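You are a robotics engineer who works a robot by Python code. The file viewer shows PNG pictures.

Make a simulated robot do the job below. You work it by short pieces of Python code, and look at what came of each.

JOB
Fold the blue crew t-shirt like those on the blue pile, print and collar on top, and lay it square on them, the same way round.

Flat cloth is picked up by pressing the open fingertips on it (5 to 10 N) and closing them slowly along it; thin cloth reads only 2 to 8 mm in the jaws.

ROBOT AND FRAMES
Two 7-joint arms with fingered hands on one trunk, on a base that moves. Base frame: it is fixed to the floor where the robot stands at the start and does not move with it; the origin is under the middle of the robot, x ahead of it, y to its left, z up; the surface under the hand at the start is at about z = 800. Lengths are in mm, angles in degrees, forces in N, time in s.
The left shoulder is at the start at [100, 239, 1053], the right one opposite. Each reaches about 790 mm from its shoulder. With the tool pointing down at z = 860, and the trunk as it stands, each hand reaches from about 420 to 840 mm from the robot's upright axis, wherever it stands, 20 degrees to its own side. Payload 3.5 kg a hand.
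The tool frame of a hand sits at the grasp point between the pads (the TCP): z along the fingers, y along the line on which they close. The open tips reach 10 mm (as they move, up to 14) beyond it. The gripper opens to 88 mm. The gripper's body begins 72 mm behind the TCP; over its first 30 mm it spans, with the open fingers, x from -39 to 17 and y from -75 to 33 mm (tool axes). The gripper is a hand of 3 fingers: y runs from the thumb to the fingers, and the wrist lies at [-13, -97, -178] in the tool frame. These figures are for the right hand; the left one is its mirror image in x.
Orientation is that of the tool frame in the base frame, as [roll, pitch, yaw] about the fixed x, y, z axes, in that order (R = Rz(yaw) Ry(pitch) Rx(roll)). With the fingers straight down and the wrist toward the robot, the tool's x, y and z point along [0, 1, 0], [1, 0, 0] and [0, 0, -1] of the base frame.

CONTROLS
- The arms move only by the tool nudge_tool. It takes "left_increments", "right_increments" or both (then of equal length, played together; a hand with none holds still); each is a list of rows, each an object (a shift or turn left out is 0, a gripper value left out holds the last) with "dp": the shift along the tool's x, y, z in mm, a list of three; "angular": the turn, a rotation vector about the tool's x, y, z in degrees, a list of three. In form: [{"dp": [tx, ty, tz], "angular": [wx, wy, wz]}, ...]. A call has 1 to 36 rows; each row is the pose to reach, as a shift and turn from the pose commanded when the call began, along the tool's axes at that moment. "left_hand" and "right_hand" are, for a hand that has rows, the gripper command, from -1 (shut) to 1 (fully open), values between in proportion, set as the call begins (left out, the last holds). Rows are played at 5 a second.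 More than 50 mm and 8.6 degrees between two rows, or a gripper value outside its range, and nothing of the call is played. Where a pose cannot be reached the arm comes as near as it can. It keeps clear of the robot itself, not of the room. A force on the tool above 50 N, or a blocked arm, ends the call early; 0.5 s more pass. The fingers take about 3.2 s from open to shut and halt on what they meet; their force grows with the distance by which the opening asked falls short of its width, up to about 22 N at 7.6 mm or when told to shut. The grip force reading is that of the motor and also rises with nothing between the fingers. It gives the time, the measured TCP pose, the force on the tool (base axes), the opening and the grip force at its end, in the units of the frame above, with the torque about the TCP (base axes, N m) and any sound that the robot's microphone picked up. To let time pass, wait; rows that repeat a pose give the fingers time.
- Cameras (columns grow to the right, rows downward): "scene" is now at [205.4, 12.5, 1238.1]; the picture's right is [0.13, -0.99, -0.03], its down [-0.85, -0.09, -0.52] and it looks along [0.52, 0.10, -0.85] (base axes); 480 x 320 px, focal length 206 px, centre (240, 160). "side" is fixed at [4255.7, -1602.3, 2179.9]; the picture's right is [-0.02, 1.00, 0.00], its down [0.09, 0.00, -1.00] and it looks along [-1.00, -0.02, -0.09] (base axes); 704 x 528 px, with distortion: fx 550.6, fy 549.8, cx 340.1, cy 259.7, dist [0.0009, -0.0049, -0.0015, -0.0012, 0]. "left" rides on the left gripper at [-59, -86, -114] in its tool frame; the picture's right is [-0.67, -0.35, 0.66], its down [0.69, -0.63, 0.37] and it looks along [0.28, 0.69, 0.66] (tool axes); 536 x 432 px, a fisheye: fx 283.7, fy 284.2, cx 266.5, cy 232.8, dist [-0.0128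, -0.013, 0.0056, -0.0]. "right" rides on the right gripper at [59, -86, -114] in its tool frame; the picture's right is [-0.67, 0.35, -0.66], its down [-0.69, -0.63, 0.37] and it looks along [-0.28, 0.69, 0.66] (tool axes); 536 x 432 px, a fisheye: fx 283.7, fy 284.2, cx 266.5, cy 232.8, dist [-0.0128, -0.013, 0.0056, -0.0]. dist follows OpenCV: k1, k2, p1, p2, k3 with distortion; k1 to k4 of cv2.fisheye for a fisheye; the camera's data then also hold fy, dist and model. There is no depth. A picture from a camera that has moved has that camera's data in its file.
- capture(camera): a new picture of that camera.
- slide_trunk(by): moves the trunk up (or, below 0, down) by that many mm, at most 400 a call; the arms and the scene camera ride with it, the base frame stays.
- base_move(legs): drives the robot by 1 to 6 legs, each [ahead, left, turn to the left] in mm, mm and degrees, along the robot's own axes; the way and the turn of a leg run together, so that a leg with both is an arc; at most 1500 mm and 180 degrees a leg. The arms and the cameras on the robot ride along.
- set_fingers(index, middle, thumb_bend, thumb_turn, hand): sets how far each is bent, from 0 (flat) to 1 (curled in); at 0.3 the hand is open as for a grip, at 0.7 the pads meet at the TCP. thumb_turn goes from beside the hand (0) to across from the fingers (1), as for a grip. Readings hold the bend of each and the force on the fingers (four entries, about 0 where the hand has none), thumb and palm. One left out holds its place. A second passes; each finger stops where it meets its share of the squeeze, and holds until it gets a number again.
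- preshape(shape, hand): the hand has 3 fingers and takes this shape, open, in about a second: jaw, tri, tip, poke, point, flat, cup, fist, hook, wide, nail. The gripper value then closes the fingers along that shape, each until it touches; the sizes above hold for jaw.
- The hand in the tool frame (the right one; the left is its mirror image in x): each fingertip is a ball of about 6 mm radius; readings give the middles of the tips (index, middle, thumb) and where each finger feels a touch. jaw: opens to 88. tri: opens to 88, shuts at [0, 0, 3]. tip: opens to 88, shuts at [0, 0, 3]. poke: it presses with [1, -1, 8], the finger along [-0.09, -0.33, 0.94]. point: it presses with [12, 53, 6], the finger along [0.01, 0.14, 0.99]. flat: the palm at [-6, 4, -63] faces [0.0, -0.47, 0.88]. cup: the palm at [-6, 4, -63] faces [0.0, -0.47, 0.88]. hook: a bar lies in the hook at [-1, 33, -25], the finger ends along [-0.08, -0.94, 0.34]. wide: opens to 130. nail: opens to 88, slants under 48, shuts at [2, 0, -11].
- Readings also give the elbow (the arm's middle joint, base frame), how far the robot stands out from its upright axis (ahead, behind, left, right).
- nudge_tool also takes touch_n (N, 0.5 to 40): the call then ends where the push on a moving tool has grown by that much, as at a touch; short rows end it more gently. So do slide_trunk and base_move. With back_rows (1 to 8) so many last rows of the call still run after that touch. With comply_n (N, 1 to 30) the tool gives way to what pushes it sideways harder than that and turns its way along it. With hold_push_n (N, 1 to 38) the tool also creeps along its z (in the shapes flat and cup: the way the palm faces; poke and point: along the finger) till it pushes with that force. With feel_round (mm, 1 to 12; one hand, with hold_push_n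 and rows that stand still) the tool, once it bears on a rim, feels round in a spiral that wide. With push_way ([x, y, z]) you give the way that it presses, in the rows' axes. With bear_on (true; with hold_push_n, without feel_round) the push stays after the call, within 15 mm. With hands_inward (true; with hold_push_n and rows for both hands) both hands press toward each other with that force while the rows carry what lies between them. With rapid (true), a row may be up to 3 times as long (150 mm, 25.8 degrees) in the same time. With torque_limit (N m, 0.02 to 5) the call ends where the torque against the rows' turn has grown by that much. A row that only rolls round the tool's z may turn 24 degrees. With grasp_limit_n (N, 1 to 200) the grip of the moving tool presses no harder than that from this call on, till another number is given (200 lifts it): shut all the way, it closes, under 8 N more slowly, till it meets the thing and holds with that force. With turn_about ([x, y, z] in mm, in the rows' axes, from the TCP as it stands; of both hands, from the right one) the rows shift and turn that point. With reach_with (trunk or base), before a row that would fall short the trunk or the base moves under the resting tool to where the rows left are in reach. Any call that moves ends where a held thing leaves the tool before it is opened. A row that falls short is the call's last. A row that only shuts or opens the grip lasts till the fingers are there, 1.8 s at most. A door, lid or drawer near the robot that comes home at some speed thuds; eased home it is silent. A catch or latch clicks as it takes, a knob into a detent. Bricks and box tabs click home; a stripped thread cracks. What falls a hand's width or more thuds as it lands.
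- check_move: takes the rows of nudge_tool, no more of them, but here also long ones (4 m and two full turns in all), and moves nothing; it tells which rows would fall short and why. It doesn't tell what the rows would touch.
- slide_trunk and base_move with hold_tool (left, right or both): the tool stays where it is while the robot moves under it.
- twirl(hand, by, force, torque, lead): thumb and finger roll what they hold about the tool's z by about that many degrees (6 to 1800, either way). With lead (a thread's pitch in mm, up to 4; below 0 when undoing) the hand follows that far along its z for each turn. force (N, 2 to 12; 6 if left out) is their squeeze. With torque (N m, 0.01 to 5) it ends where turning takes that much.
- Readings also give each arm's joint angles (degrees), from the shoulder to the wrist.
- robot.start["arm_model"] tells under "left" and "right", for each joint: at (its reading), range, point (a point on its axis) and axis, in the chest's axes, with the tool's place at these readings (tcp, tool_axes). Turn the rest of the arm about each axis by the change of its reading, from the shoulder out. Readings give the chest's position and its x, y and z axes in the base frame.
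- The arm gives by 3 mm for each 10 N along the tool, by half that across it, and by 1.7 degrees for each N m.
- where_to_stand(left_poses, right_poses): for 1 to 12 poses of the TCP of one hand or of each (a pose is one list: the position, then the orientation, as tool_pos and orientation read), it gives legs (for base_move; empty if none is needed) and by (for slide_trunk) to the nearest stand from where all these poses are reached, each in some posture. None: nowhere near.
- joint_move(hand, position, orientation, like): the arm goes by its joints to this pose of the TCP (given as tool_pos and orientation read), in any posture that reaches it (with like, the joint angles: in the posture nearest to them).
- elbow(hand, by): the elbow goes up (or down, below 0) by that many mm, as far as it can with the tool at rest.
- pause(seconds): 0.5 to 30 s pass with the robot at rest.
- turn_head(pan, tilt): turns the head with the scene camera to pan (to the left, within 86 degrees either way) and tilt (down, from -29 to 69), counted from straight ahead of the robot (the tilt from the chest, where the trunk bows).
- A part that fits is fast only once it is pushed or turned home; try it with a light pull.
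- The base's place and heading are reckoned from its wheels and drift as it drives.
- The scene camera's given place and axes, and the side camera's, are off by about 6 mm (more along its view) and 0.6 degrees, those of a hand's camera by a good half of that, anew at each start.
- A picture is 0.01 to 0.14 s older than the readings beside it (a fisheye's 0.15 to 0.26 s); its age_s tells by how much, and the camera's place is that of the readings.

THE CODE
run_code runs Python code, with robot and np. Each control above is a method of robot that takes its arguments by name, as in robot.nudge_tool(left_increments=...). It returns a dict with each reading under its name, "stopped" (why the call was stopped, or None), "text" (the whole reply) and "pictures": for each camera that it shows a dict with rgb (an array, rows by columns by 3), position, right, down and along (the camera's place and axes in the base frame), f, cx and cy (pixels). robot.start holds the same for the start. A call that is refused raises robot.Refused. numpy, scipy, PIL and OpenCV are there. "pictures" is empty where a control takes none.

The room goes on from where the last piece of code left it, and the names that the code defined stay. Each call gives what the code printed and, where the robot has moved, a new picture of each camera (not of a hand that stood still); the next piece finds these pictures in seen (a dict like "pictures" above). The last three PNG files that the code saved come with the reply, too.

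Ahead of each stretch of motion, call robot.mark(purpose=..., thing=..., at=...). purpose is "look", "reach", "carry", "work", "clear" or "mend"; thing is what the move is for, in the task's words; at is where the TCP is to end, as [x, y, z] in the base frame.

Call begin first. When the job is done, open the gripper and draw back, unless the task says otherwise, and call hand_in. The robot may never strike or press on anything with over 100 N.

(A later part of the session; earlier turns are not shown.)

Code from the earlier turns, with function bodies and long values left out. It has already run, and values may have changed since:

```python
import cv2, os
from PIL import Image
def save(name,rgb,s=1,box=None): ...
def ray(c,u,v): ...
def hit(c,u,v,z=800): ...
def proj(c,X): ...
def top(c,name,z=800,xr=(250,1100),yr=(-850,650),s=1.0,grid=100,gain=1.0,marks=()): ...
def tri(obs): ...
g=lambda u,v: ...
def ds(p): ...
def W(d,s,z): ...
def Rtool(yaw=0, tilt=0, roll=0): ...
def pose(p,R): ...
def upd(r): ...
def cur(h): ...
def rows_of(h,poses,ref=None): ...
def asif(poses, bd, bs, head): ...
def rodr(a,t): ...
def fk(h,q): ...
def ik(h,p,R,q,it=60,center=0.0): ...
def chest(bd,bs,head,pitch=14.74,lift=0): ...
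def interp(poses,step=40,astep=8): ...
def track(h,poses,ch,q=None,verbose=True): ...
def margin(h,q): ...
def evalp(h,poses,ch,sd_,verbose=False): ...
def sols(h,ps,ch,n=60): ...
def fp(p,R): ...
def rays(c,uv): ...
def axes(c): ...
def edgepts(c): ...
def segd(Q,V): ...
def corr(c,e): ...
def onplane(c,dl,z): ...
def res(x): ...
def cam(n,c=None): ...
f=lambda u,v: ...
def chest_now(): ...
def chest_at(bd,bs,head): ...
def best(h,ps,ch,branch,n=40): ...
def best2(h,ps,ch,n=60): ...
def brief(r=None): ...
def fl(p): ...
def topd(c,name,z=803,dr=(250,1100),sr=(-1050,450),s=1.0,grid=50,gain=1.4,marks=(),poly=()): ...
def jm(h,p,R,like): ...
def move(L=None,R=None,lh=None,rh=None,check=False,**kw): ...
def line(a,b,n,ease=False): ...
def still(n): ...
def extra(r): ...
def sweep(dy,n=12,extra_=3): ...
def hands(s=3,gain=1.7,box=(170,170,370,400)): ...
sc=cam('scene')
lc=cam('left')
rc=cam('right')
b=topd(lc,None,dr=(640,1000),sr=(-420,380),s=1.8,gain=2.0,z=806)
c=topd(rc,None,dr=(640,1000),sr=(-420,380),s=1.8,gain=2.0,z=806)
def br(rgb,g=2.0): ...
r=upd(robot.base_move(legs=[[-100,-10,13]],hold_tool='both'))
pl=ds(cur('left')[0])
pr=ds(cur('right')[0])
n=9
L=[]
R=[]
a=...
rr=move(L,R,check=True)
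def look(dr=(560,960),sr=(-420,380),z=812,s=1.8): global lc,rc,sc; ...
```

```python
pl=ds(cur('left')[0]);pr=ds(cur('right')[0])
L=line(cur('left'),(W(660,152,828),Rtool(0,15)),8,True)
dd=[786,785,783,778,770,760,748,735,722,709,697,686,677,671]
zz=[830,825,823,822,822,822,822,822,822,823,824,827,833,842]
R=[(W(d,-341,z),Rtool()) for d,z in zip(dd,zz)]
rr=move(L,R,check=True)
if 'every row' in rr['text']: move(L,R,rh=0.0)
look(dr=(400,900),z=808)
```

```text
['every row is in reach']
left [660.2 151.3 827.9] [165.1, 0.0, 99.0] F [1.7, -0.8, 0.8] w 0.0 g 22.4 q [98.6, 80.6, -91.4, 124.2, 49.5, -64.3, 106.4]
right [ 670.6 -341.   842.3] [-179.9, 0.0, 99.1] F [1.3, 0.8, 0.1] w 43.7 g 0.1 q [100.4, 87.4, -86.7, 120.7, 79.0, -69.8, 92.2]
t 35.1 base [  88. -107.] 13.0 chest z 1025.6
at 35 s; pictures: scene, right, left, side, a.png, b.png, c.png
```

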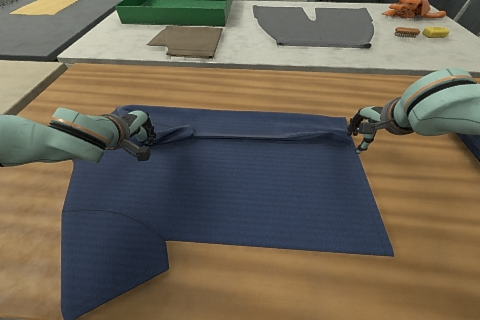

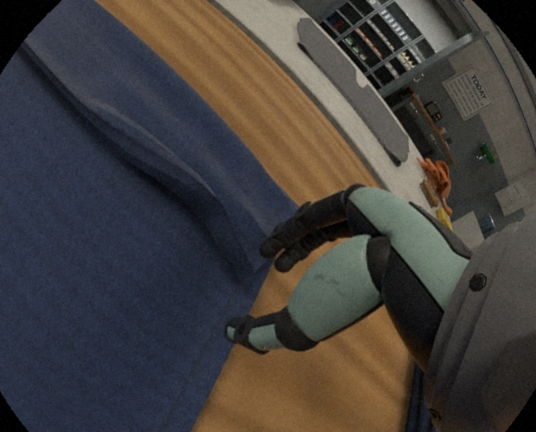

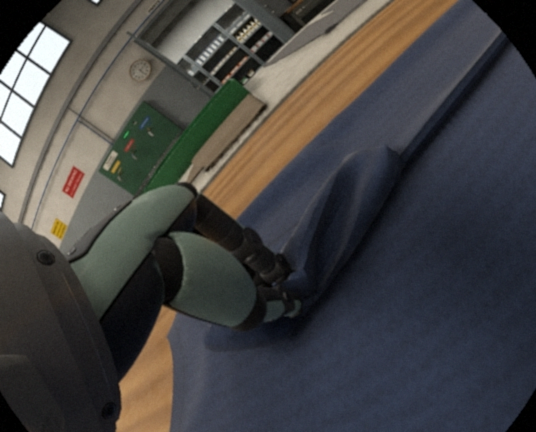

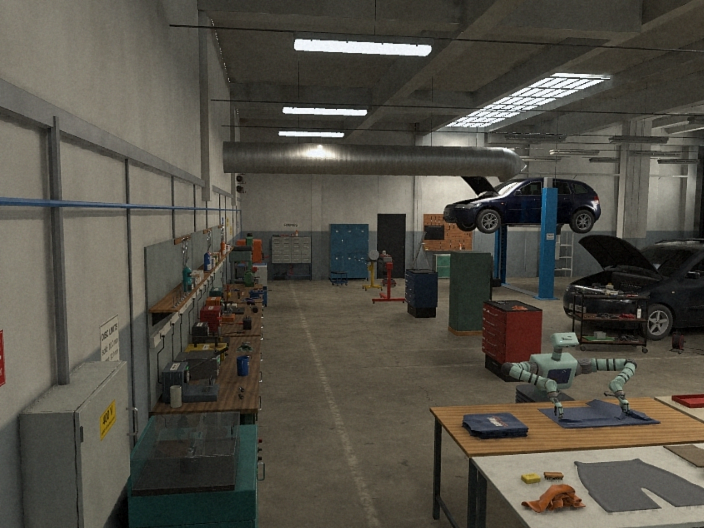

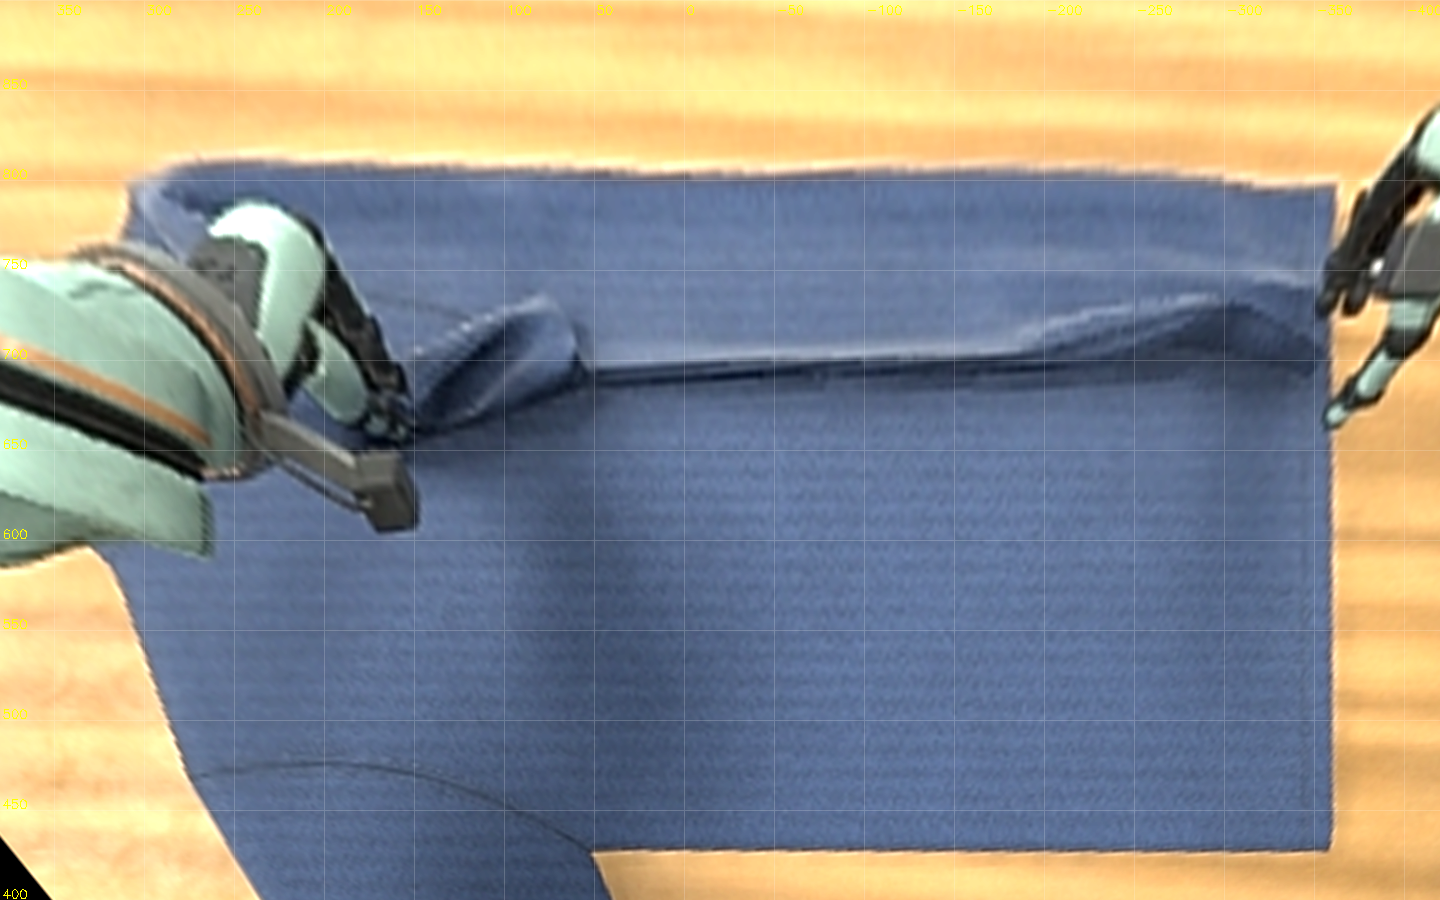

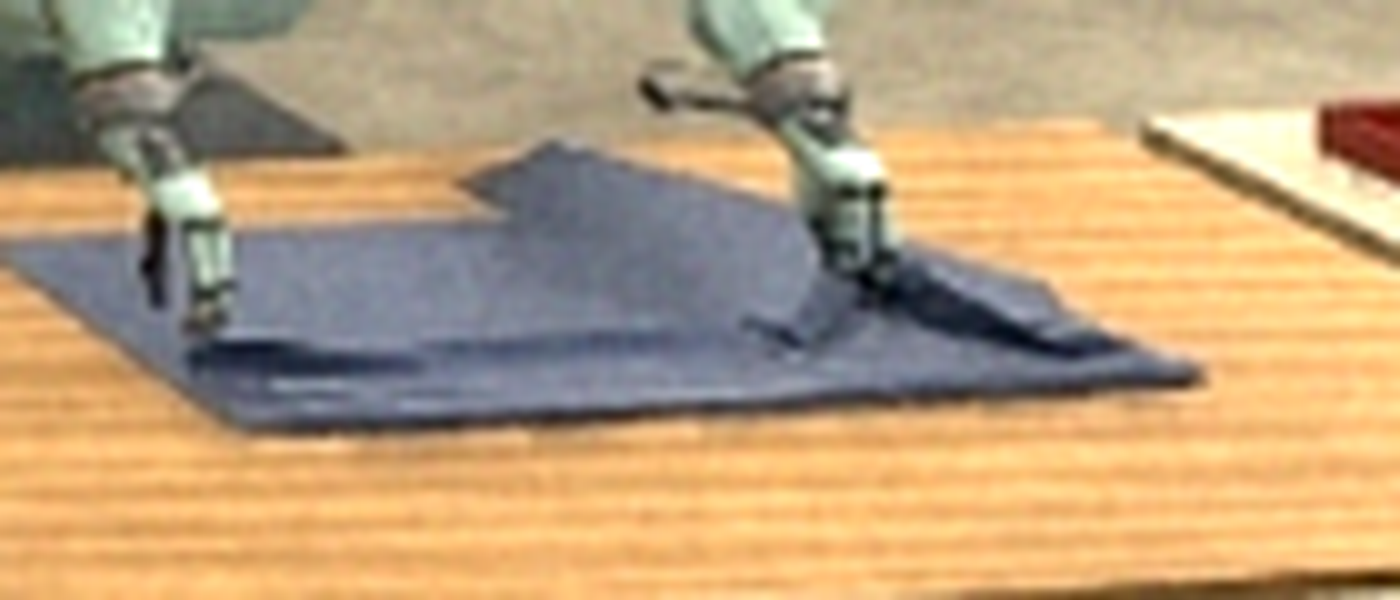

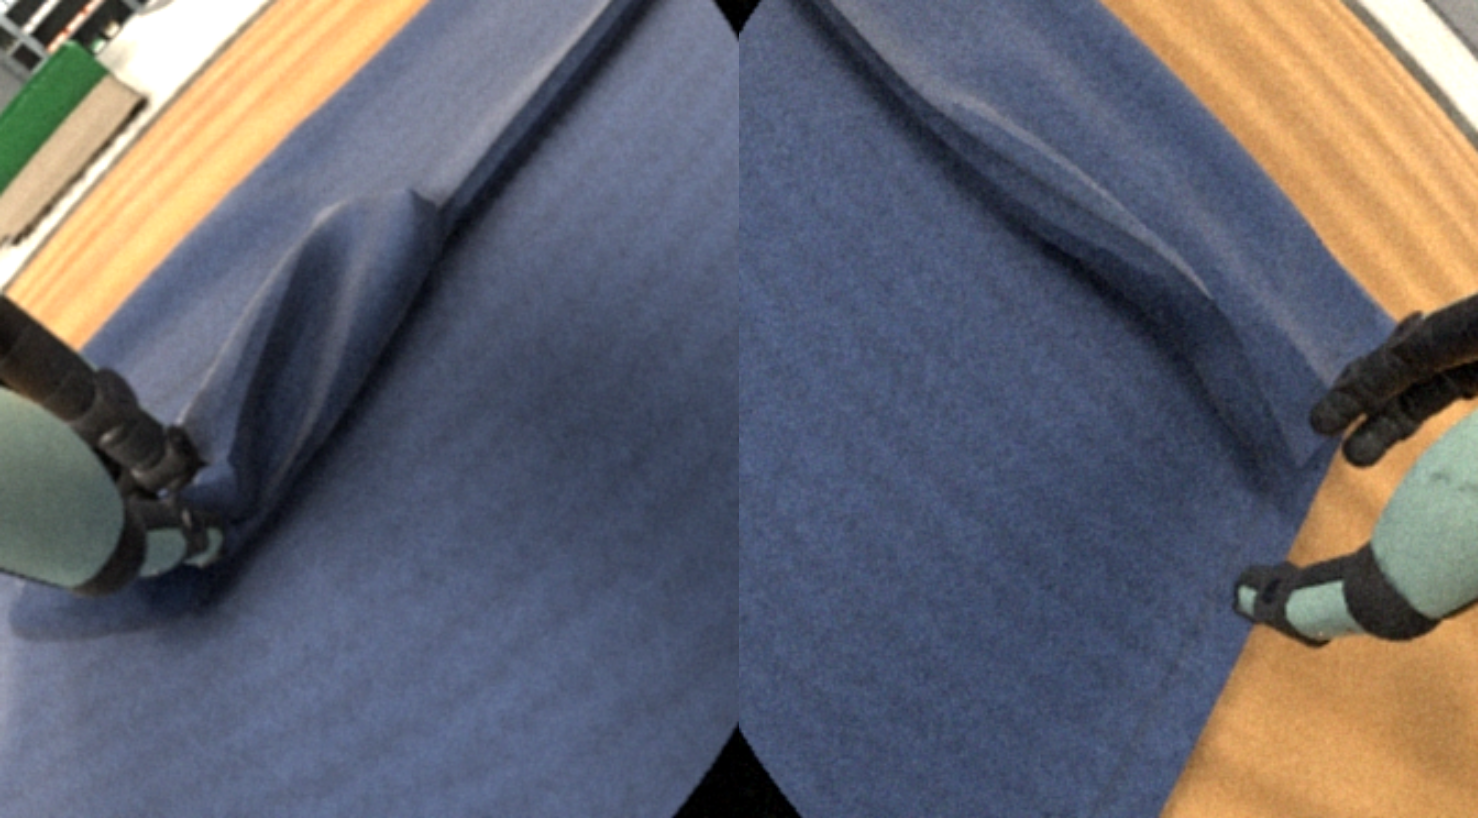

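```python
dd=[660,659,657,651,641,628,613,597,581,565,550,537,527,520]
ss=[151,151,150,149,147,145,143,141,140,140,140,140,140,140]
zz=[824,821,820,820,821,822,823,824,825,826,827,830,838,850]
tt=[13,10,6,2,-2,-6,-9,-12,-14,-15,-16,-16,-16,-16]
L=[(W(d,s,z),Rtool(0,t)) for d,s,z,t in zip(dd,ss,zz,tt)]
R=line(cur('right'),(W(610,-341,875),Rtool()),14,True)
rr=move(L,R,check=True)
if 'every row' in rr['text']: move(L,R,lh=0.0,rh=0.2)
look(dr=(400,900),z=808)
```

```text
['every row is in reach']
left [520.2 140.2 849.2] [-164.5, 0.1, 99.4] F [-0.6, -1.0, -1.1] w 42.9 g 0.0 q [115.2, 88.1, -96.6, 135.6, 99.2, -77.4, 94.4]
right [ 609.5 -341.6  874.8] [-179.9, 0.0, 99.1] F [1.9, -0.1, -0.7] w 52.6 g 0.1 q [105.7, 96.1, -86.8, 134.3, 84.1, -75.8, 97.5]
t 38.7 base [  88. -107.] 13.0 chest z 1026.1
at 39 s; pictures: scene, right, left, side, a.png, b.png, c.png
```

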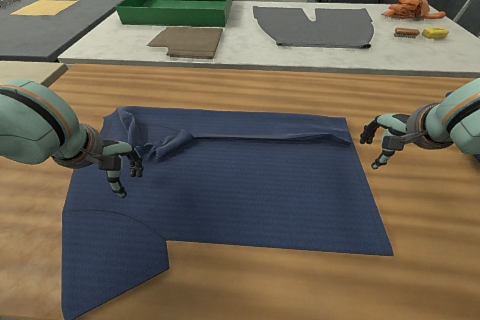

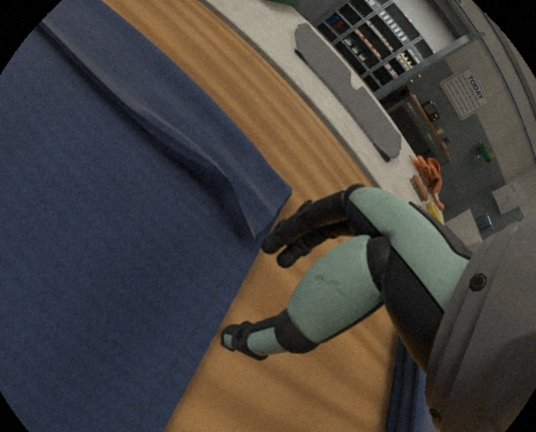

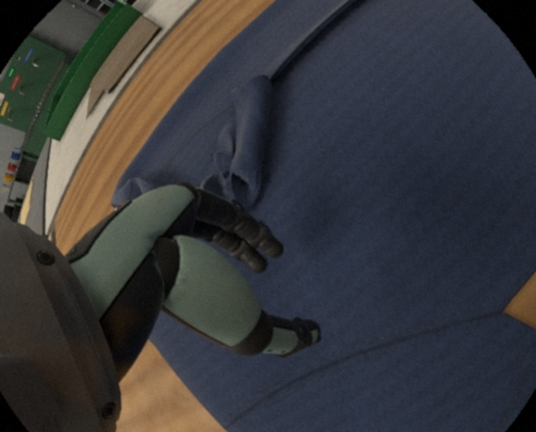

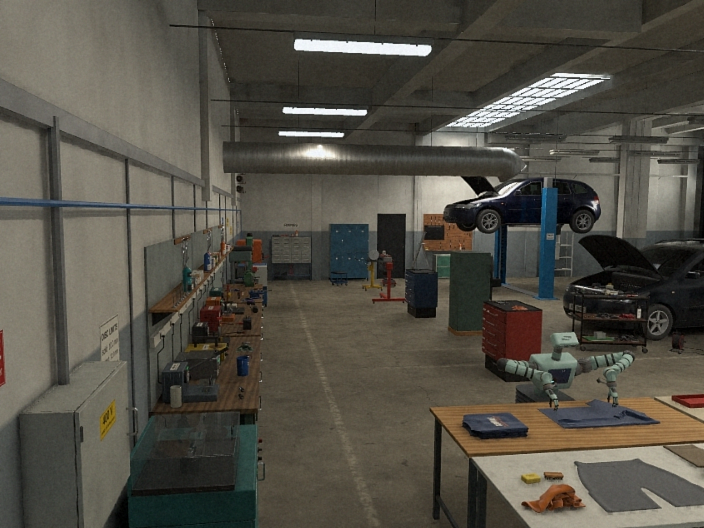

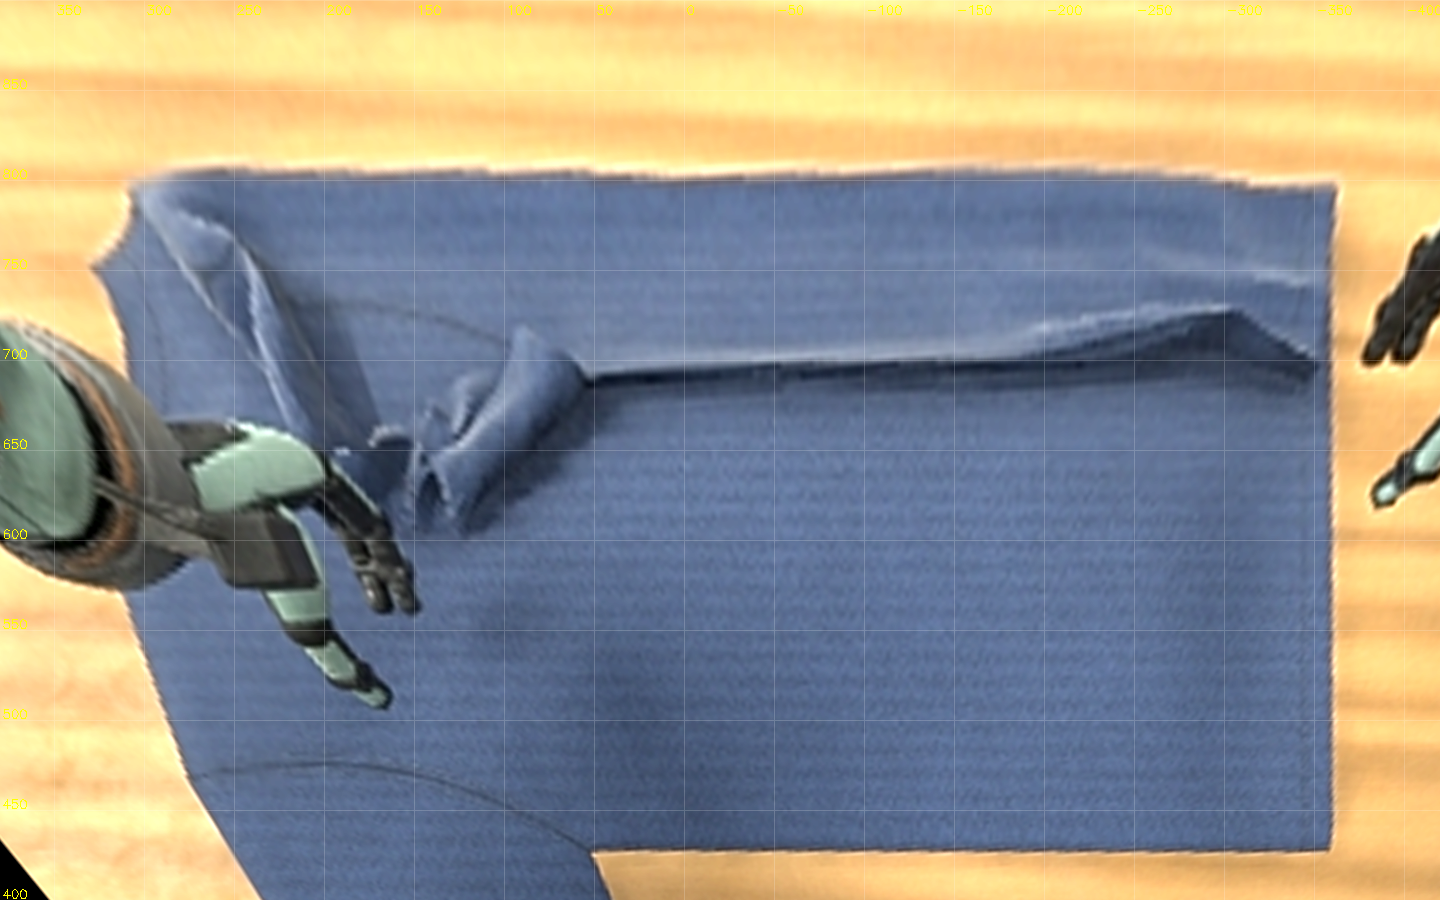

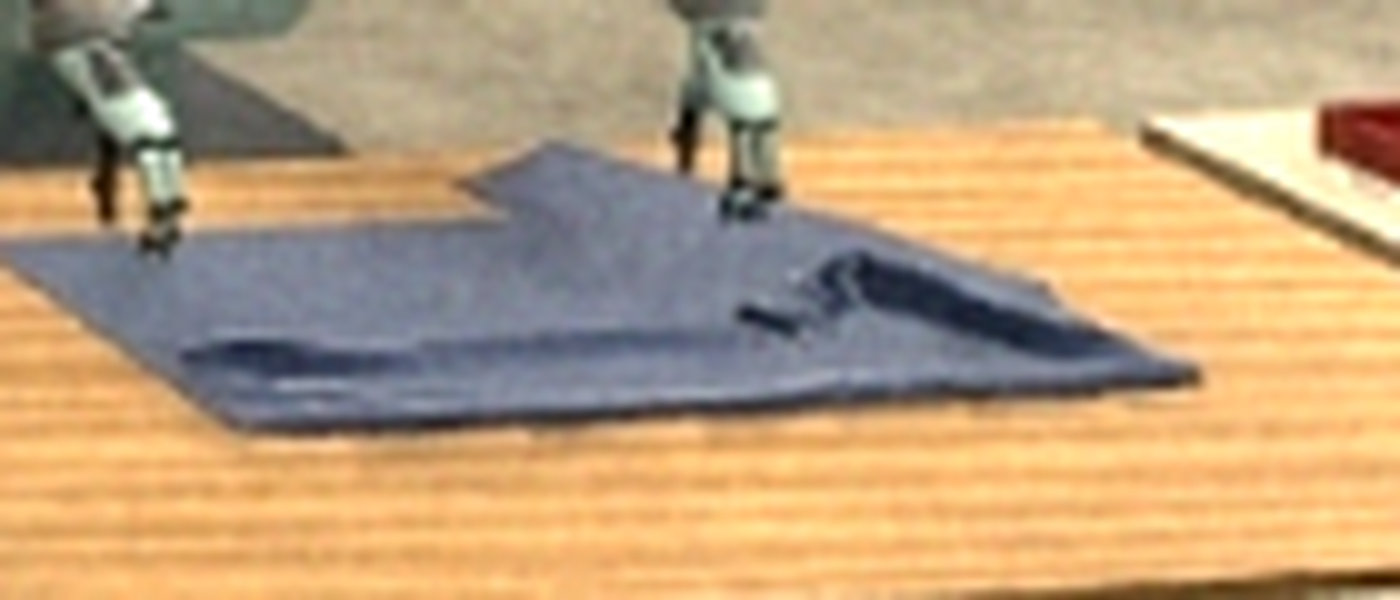

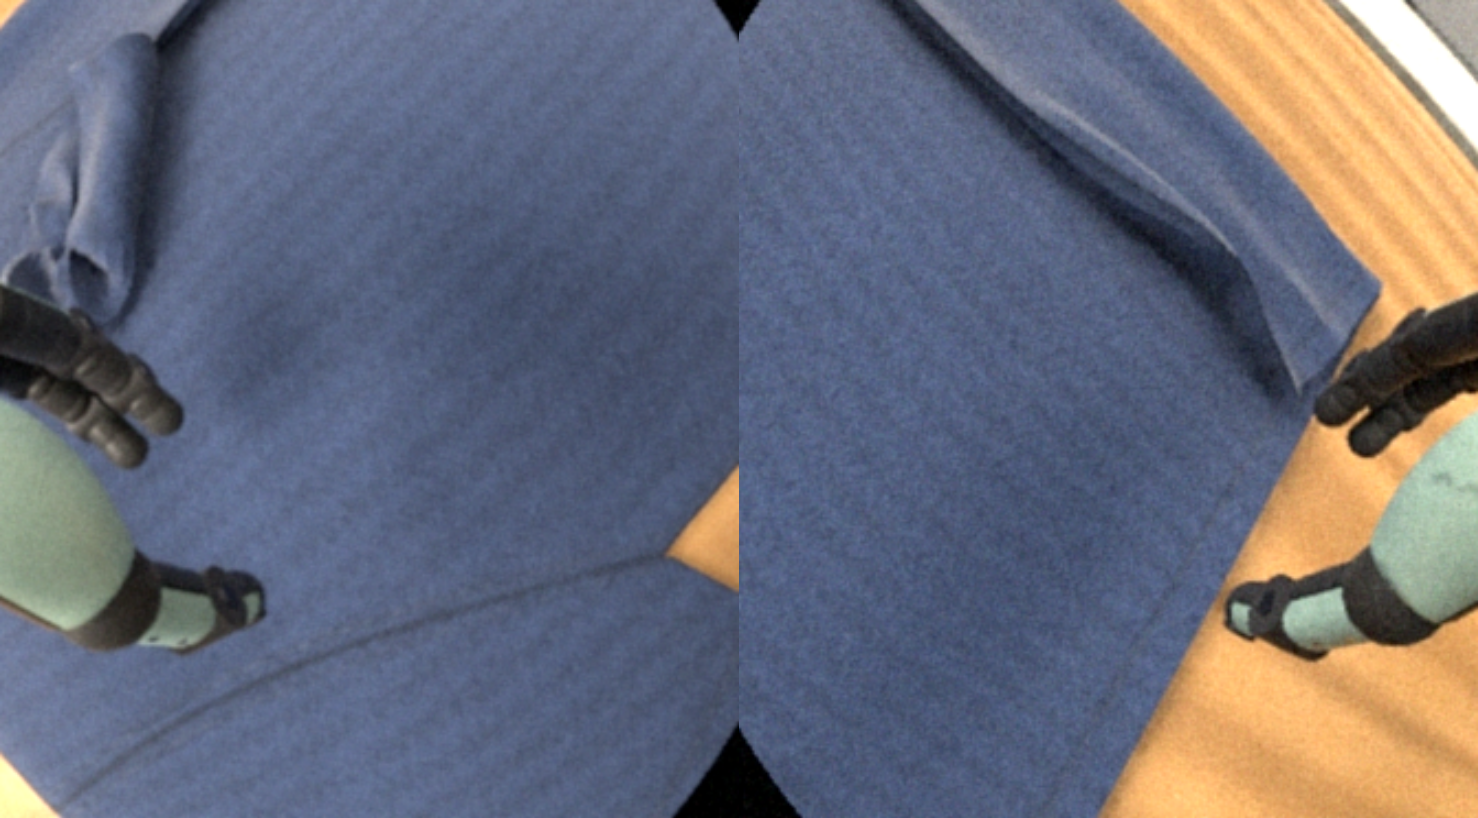

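```python
save('a.png',br(sc['rgb'],2.2),11,(95,95,215,180))
save('b.png',br(lc['rgb'],2.2),6,(100,50,320,230))
topd(lc,'c.png',dr=(560,840),sr=(0,360),s=3.5,gain=2.2,z=812)
```

```text
at 39 s; pictures: a.png, b.png, c.png
```

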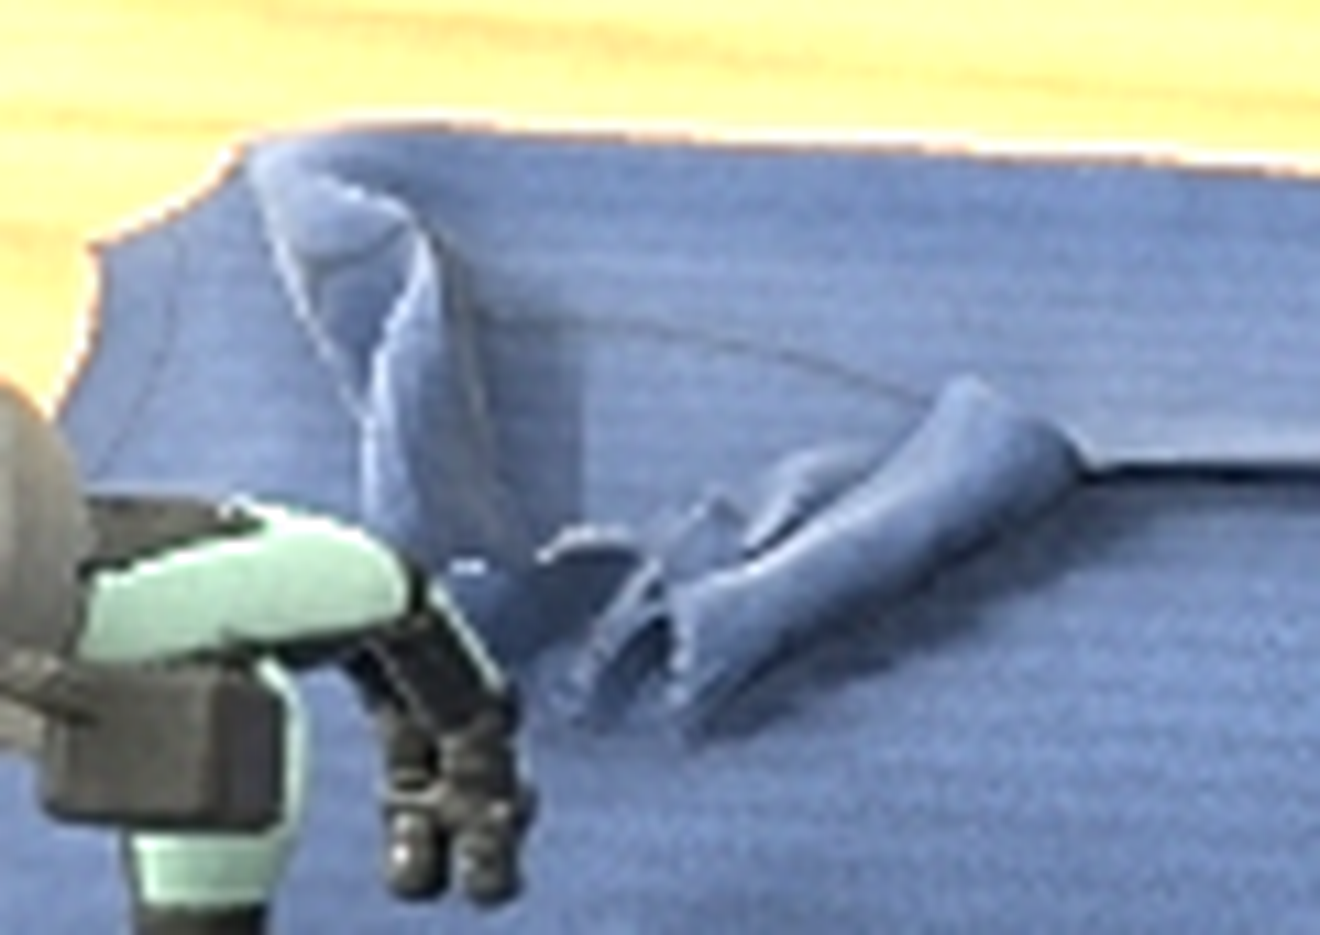

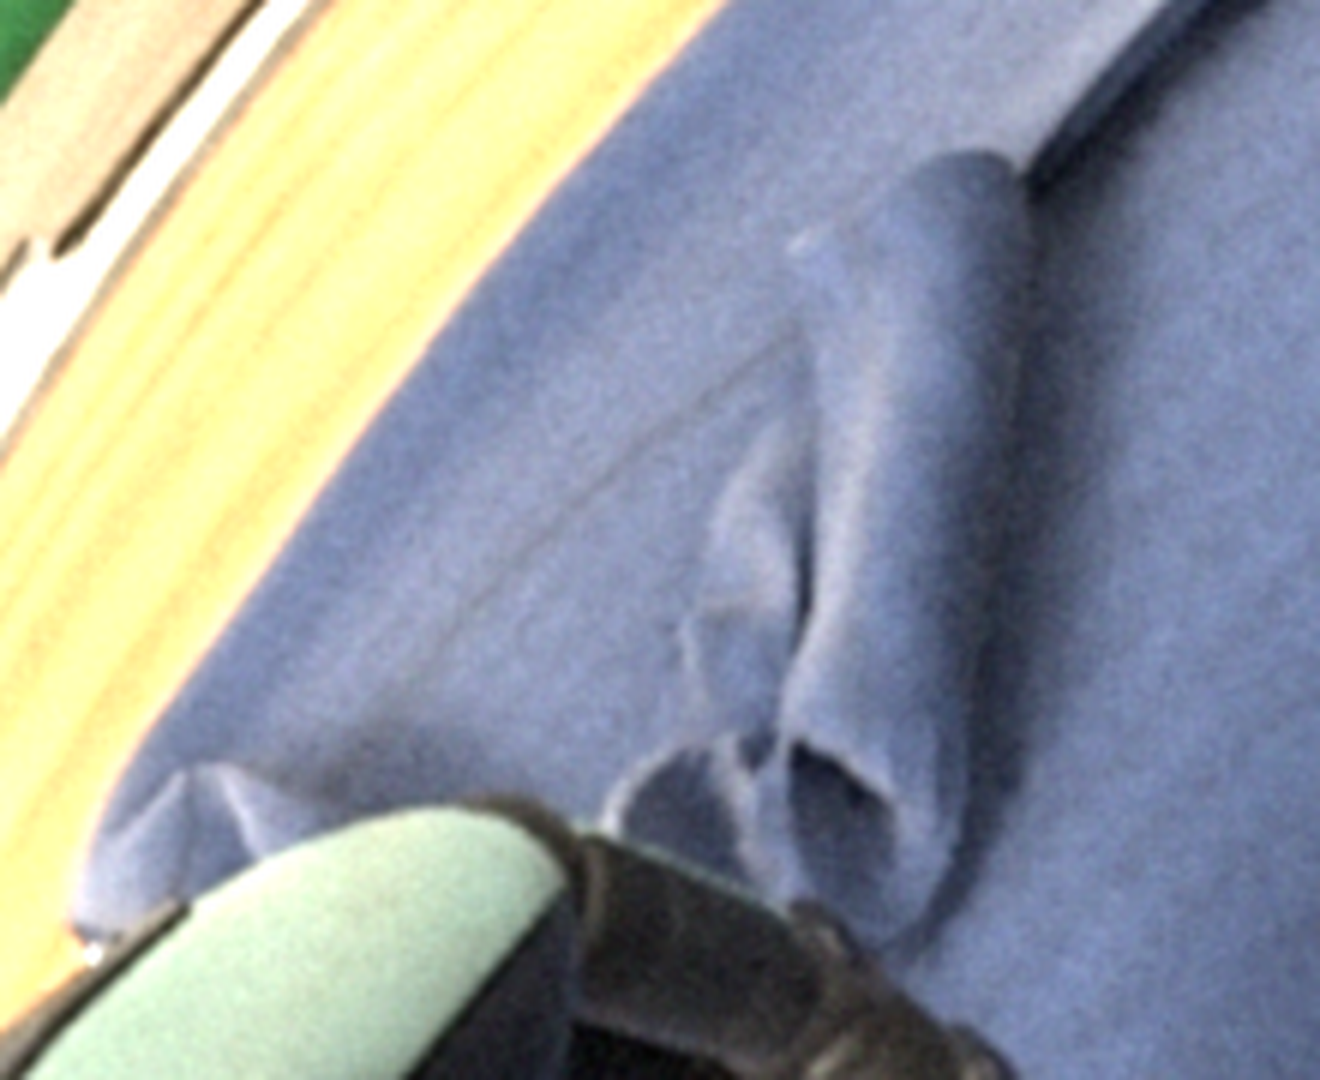

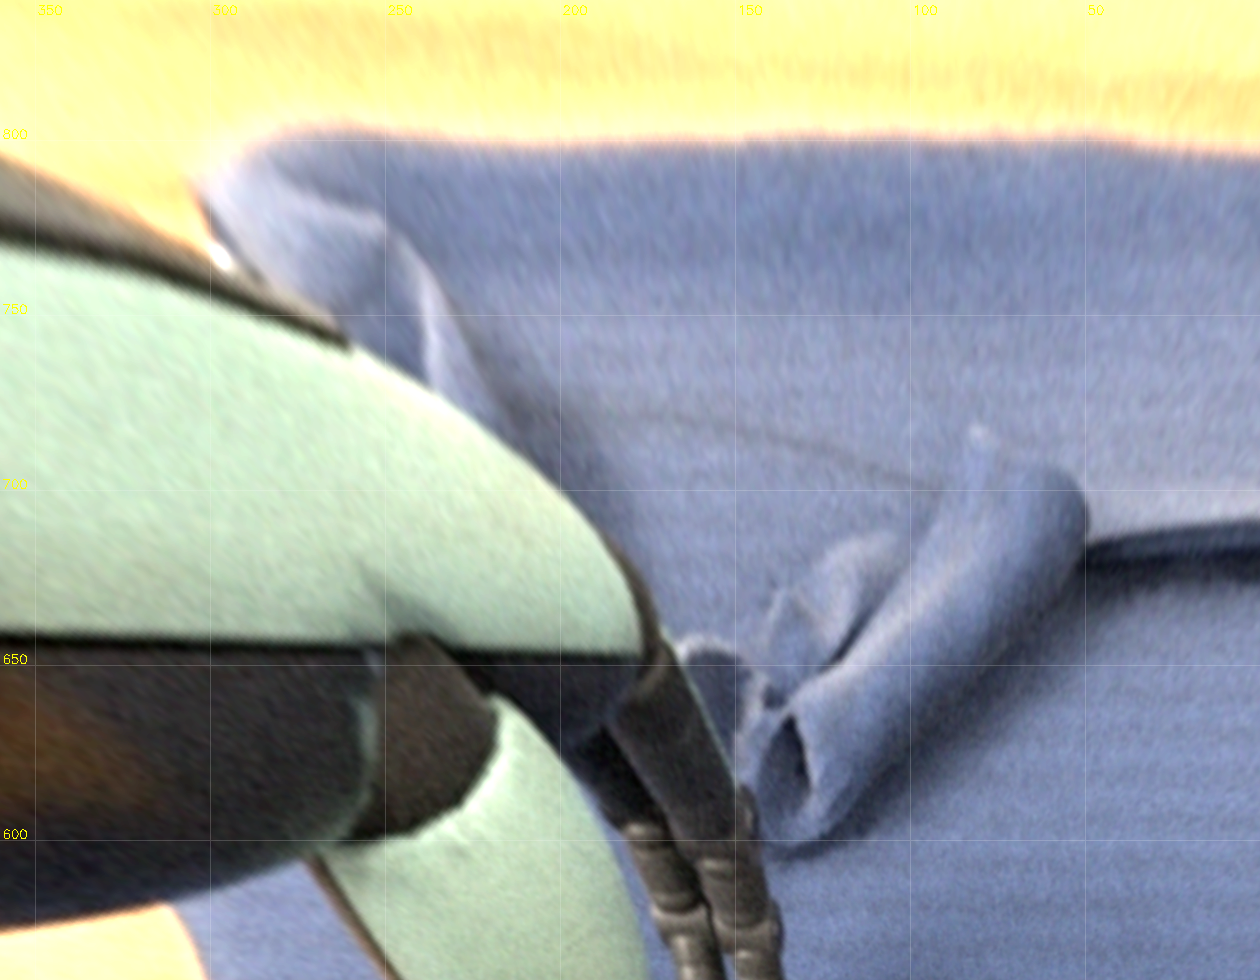

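```python
def path(h,way,start=None):
    # way: (d,s,z,yaw,tilt,rows)
    a=cur(h) if start is None else start;out=[]
    for d,s,z,yaw,t,n in way:
        b=(W(d,s,z),Rtool(yaw,t));out+=line(a,b,n);a=b
    return out
def go(L=None,R=None,lh=None,rh=None,**kw):
    rr=move(L,R,check=True)
    if 'every row' in rr['text']: return move(L,R,lh,rh,**kw)
robot.mark(purpose='mend',thing='smooth the rumpled far sleeve',at=fl(W(670,275,825).round()))
L=path('left',[(590,155,866,8,-8,2),(690,175,860,22,0,3),(715,180,838,25,0,2),(715,180,817,25,0,2),(677,262,816,25,0,8),(670,277,824,25,0,2),(665,280,860,20,0,2)])
go(L,lh=0.3)
def look2(dr=(520,860),sr=(-20,380),z=810):
    global sc,lc
    sc=cam('scene');lc=cam('left')
    Image.fromarray(np.hstack([topd(sc,None,dr=dr,sr=sr,s=2,gain=2.0,z=z),topd(lc,None,dr=dr,sr=sr,s=2,gain=2.2,z=z)])).save('a.png')
    save('b.png',br(robot.capture(camera='side')['pictures']['side']['rgb'],1.7),10,(540,385,680,445))
look2()
```

```text
['every row is in reach']
left [664.9 280.  859.5] [-179.8, 0.0, 119.0] F [-1.4, -2.3, -0.1] w 58.5 g 0.1 q [108.5, 88.9, -96.3, 108.2, 84.3, -67.2, 88.8]
right [ 609.6 -341.4  874.8] [-179.8, 0.0, 99.1] F [0.7, -0.2, 0.3] w 52.6 g 0.0 q [105.7, 96.1, -86.8, 134.3, 84.1, -75.8, 97.6]
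t 43.4 base [  88. -107.] 13.0 chest z 1026.4
at 43 s; pictures: scene, left, side, a.png, b.png
```

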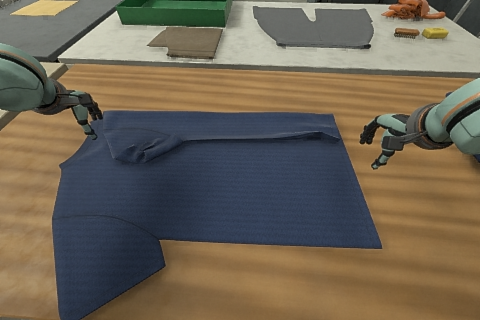

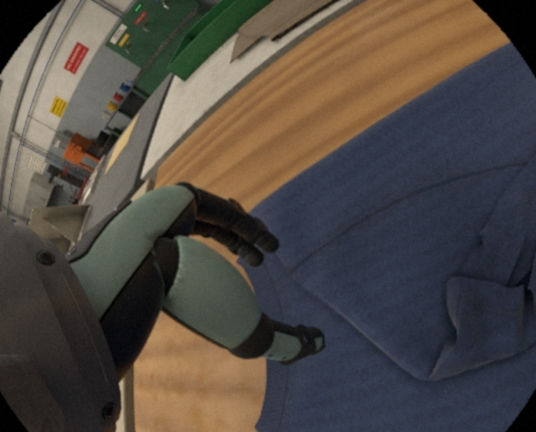

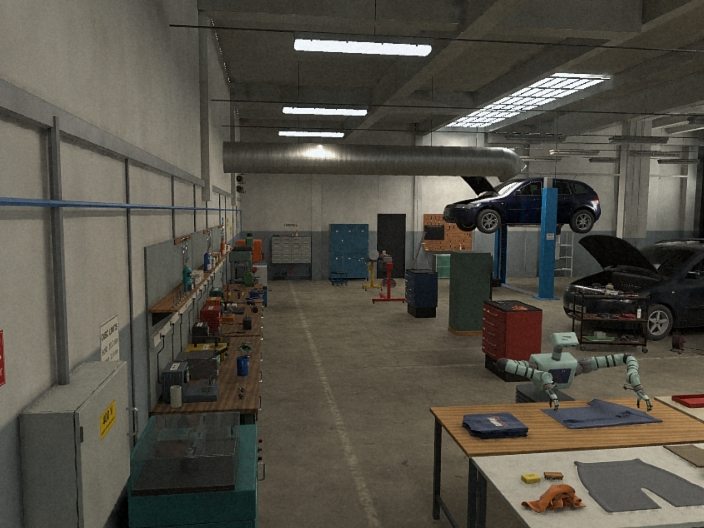

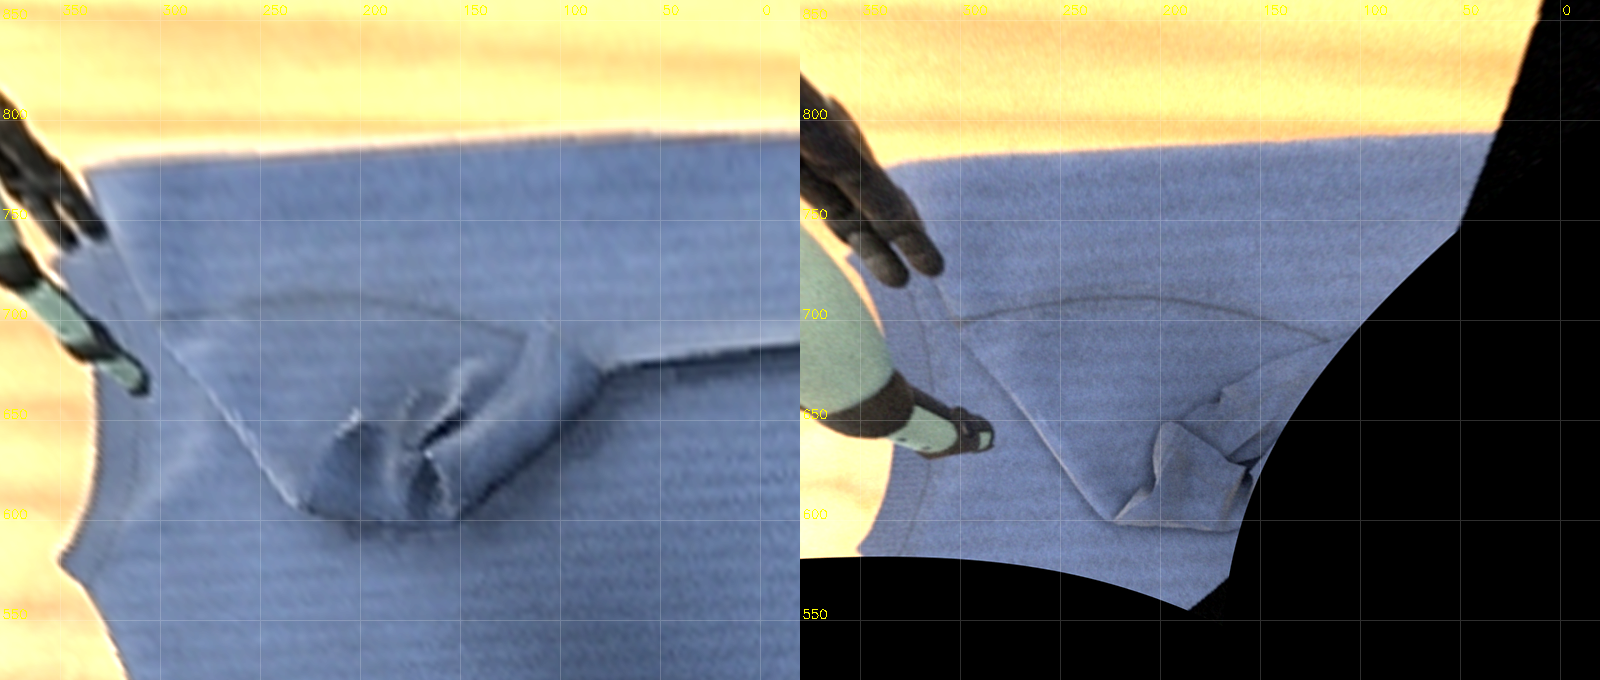

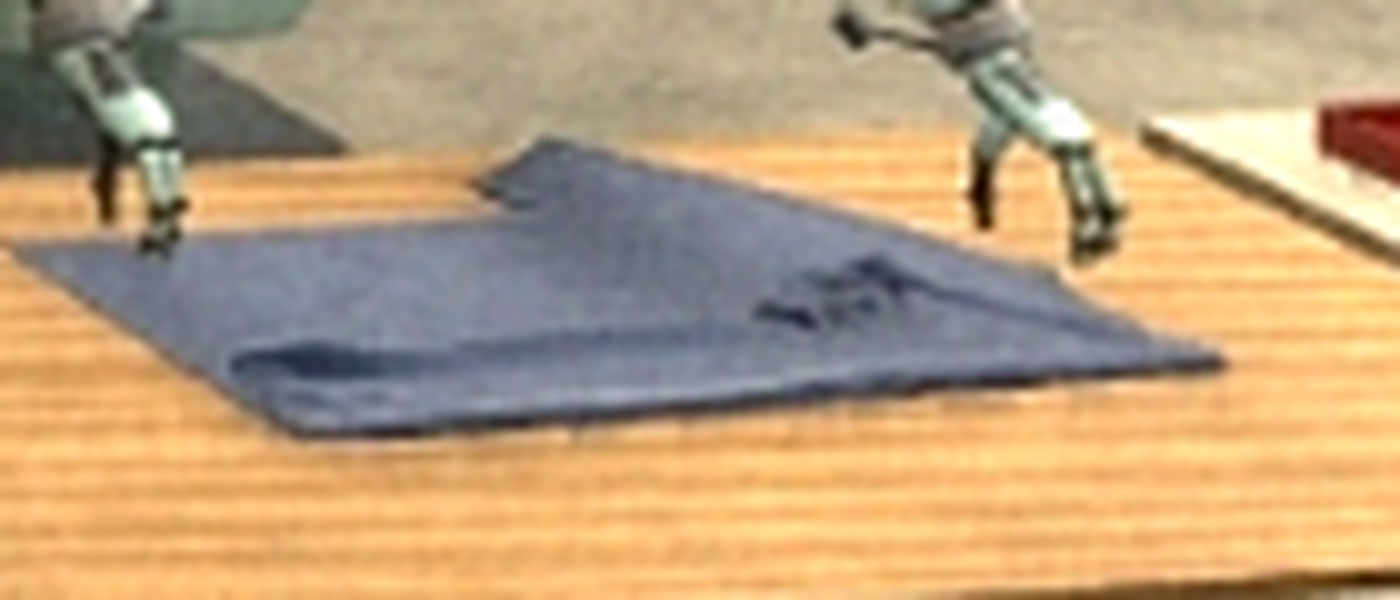

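```python
robot.mark(purpose='mend',thing='smooth the rumpled far sleeve',at=fl(W(535,187,850).round()))
L=path('left',[(676,235,860,-8,0,4),(684,197,848,-35,0,4),(684,196,820,-35,0,2),(600,191,819,-35,0,6),(545,187,819,-35,0,4),(535,186,828,-35,0,1),(545,184,860,-35,0,2)])
go(L,lh=-0.3)
look2()
```

```text
['every row is in reach']
left [544.6 183.7 860.2] [-179.7, -0.2, 64.0] F [0.3, -1.4, -0.1] w 30.0 g 0.0 q [101.5, 103.8, -88.2, 131.1, 101.5, -45.4, 25.5]
right [ 609.7 -341.4  874.7] [-179.8, 0.0, 99.1] F [0.5, 0.6, 1.1] w 52.6 g 0.1 q [105.9, 96.3, -86.7, 134.4, 84.4, -76.0, 97.5]
t 48.3 base [  88. -107.] 13.0 chest z 1025.0
at 49 s; pictures: scene, left, side, a.png, b.png
```

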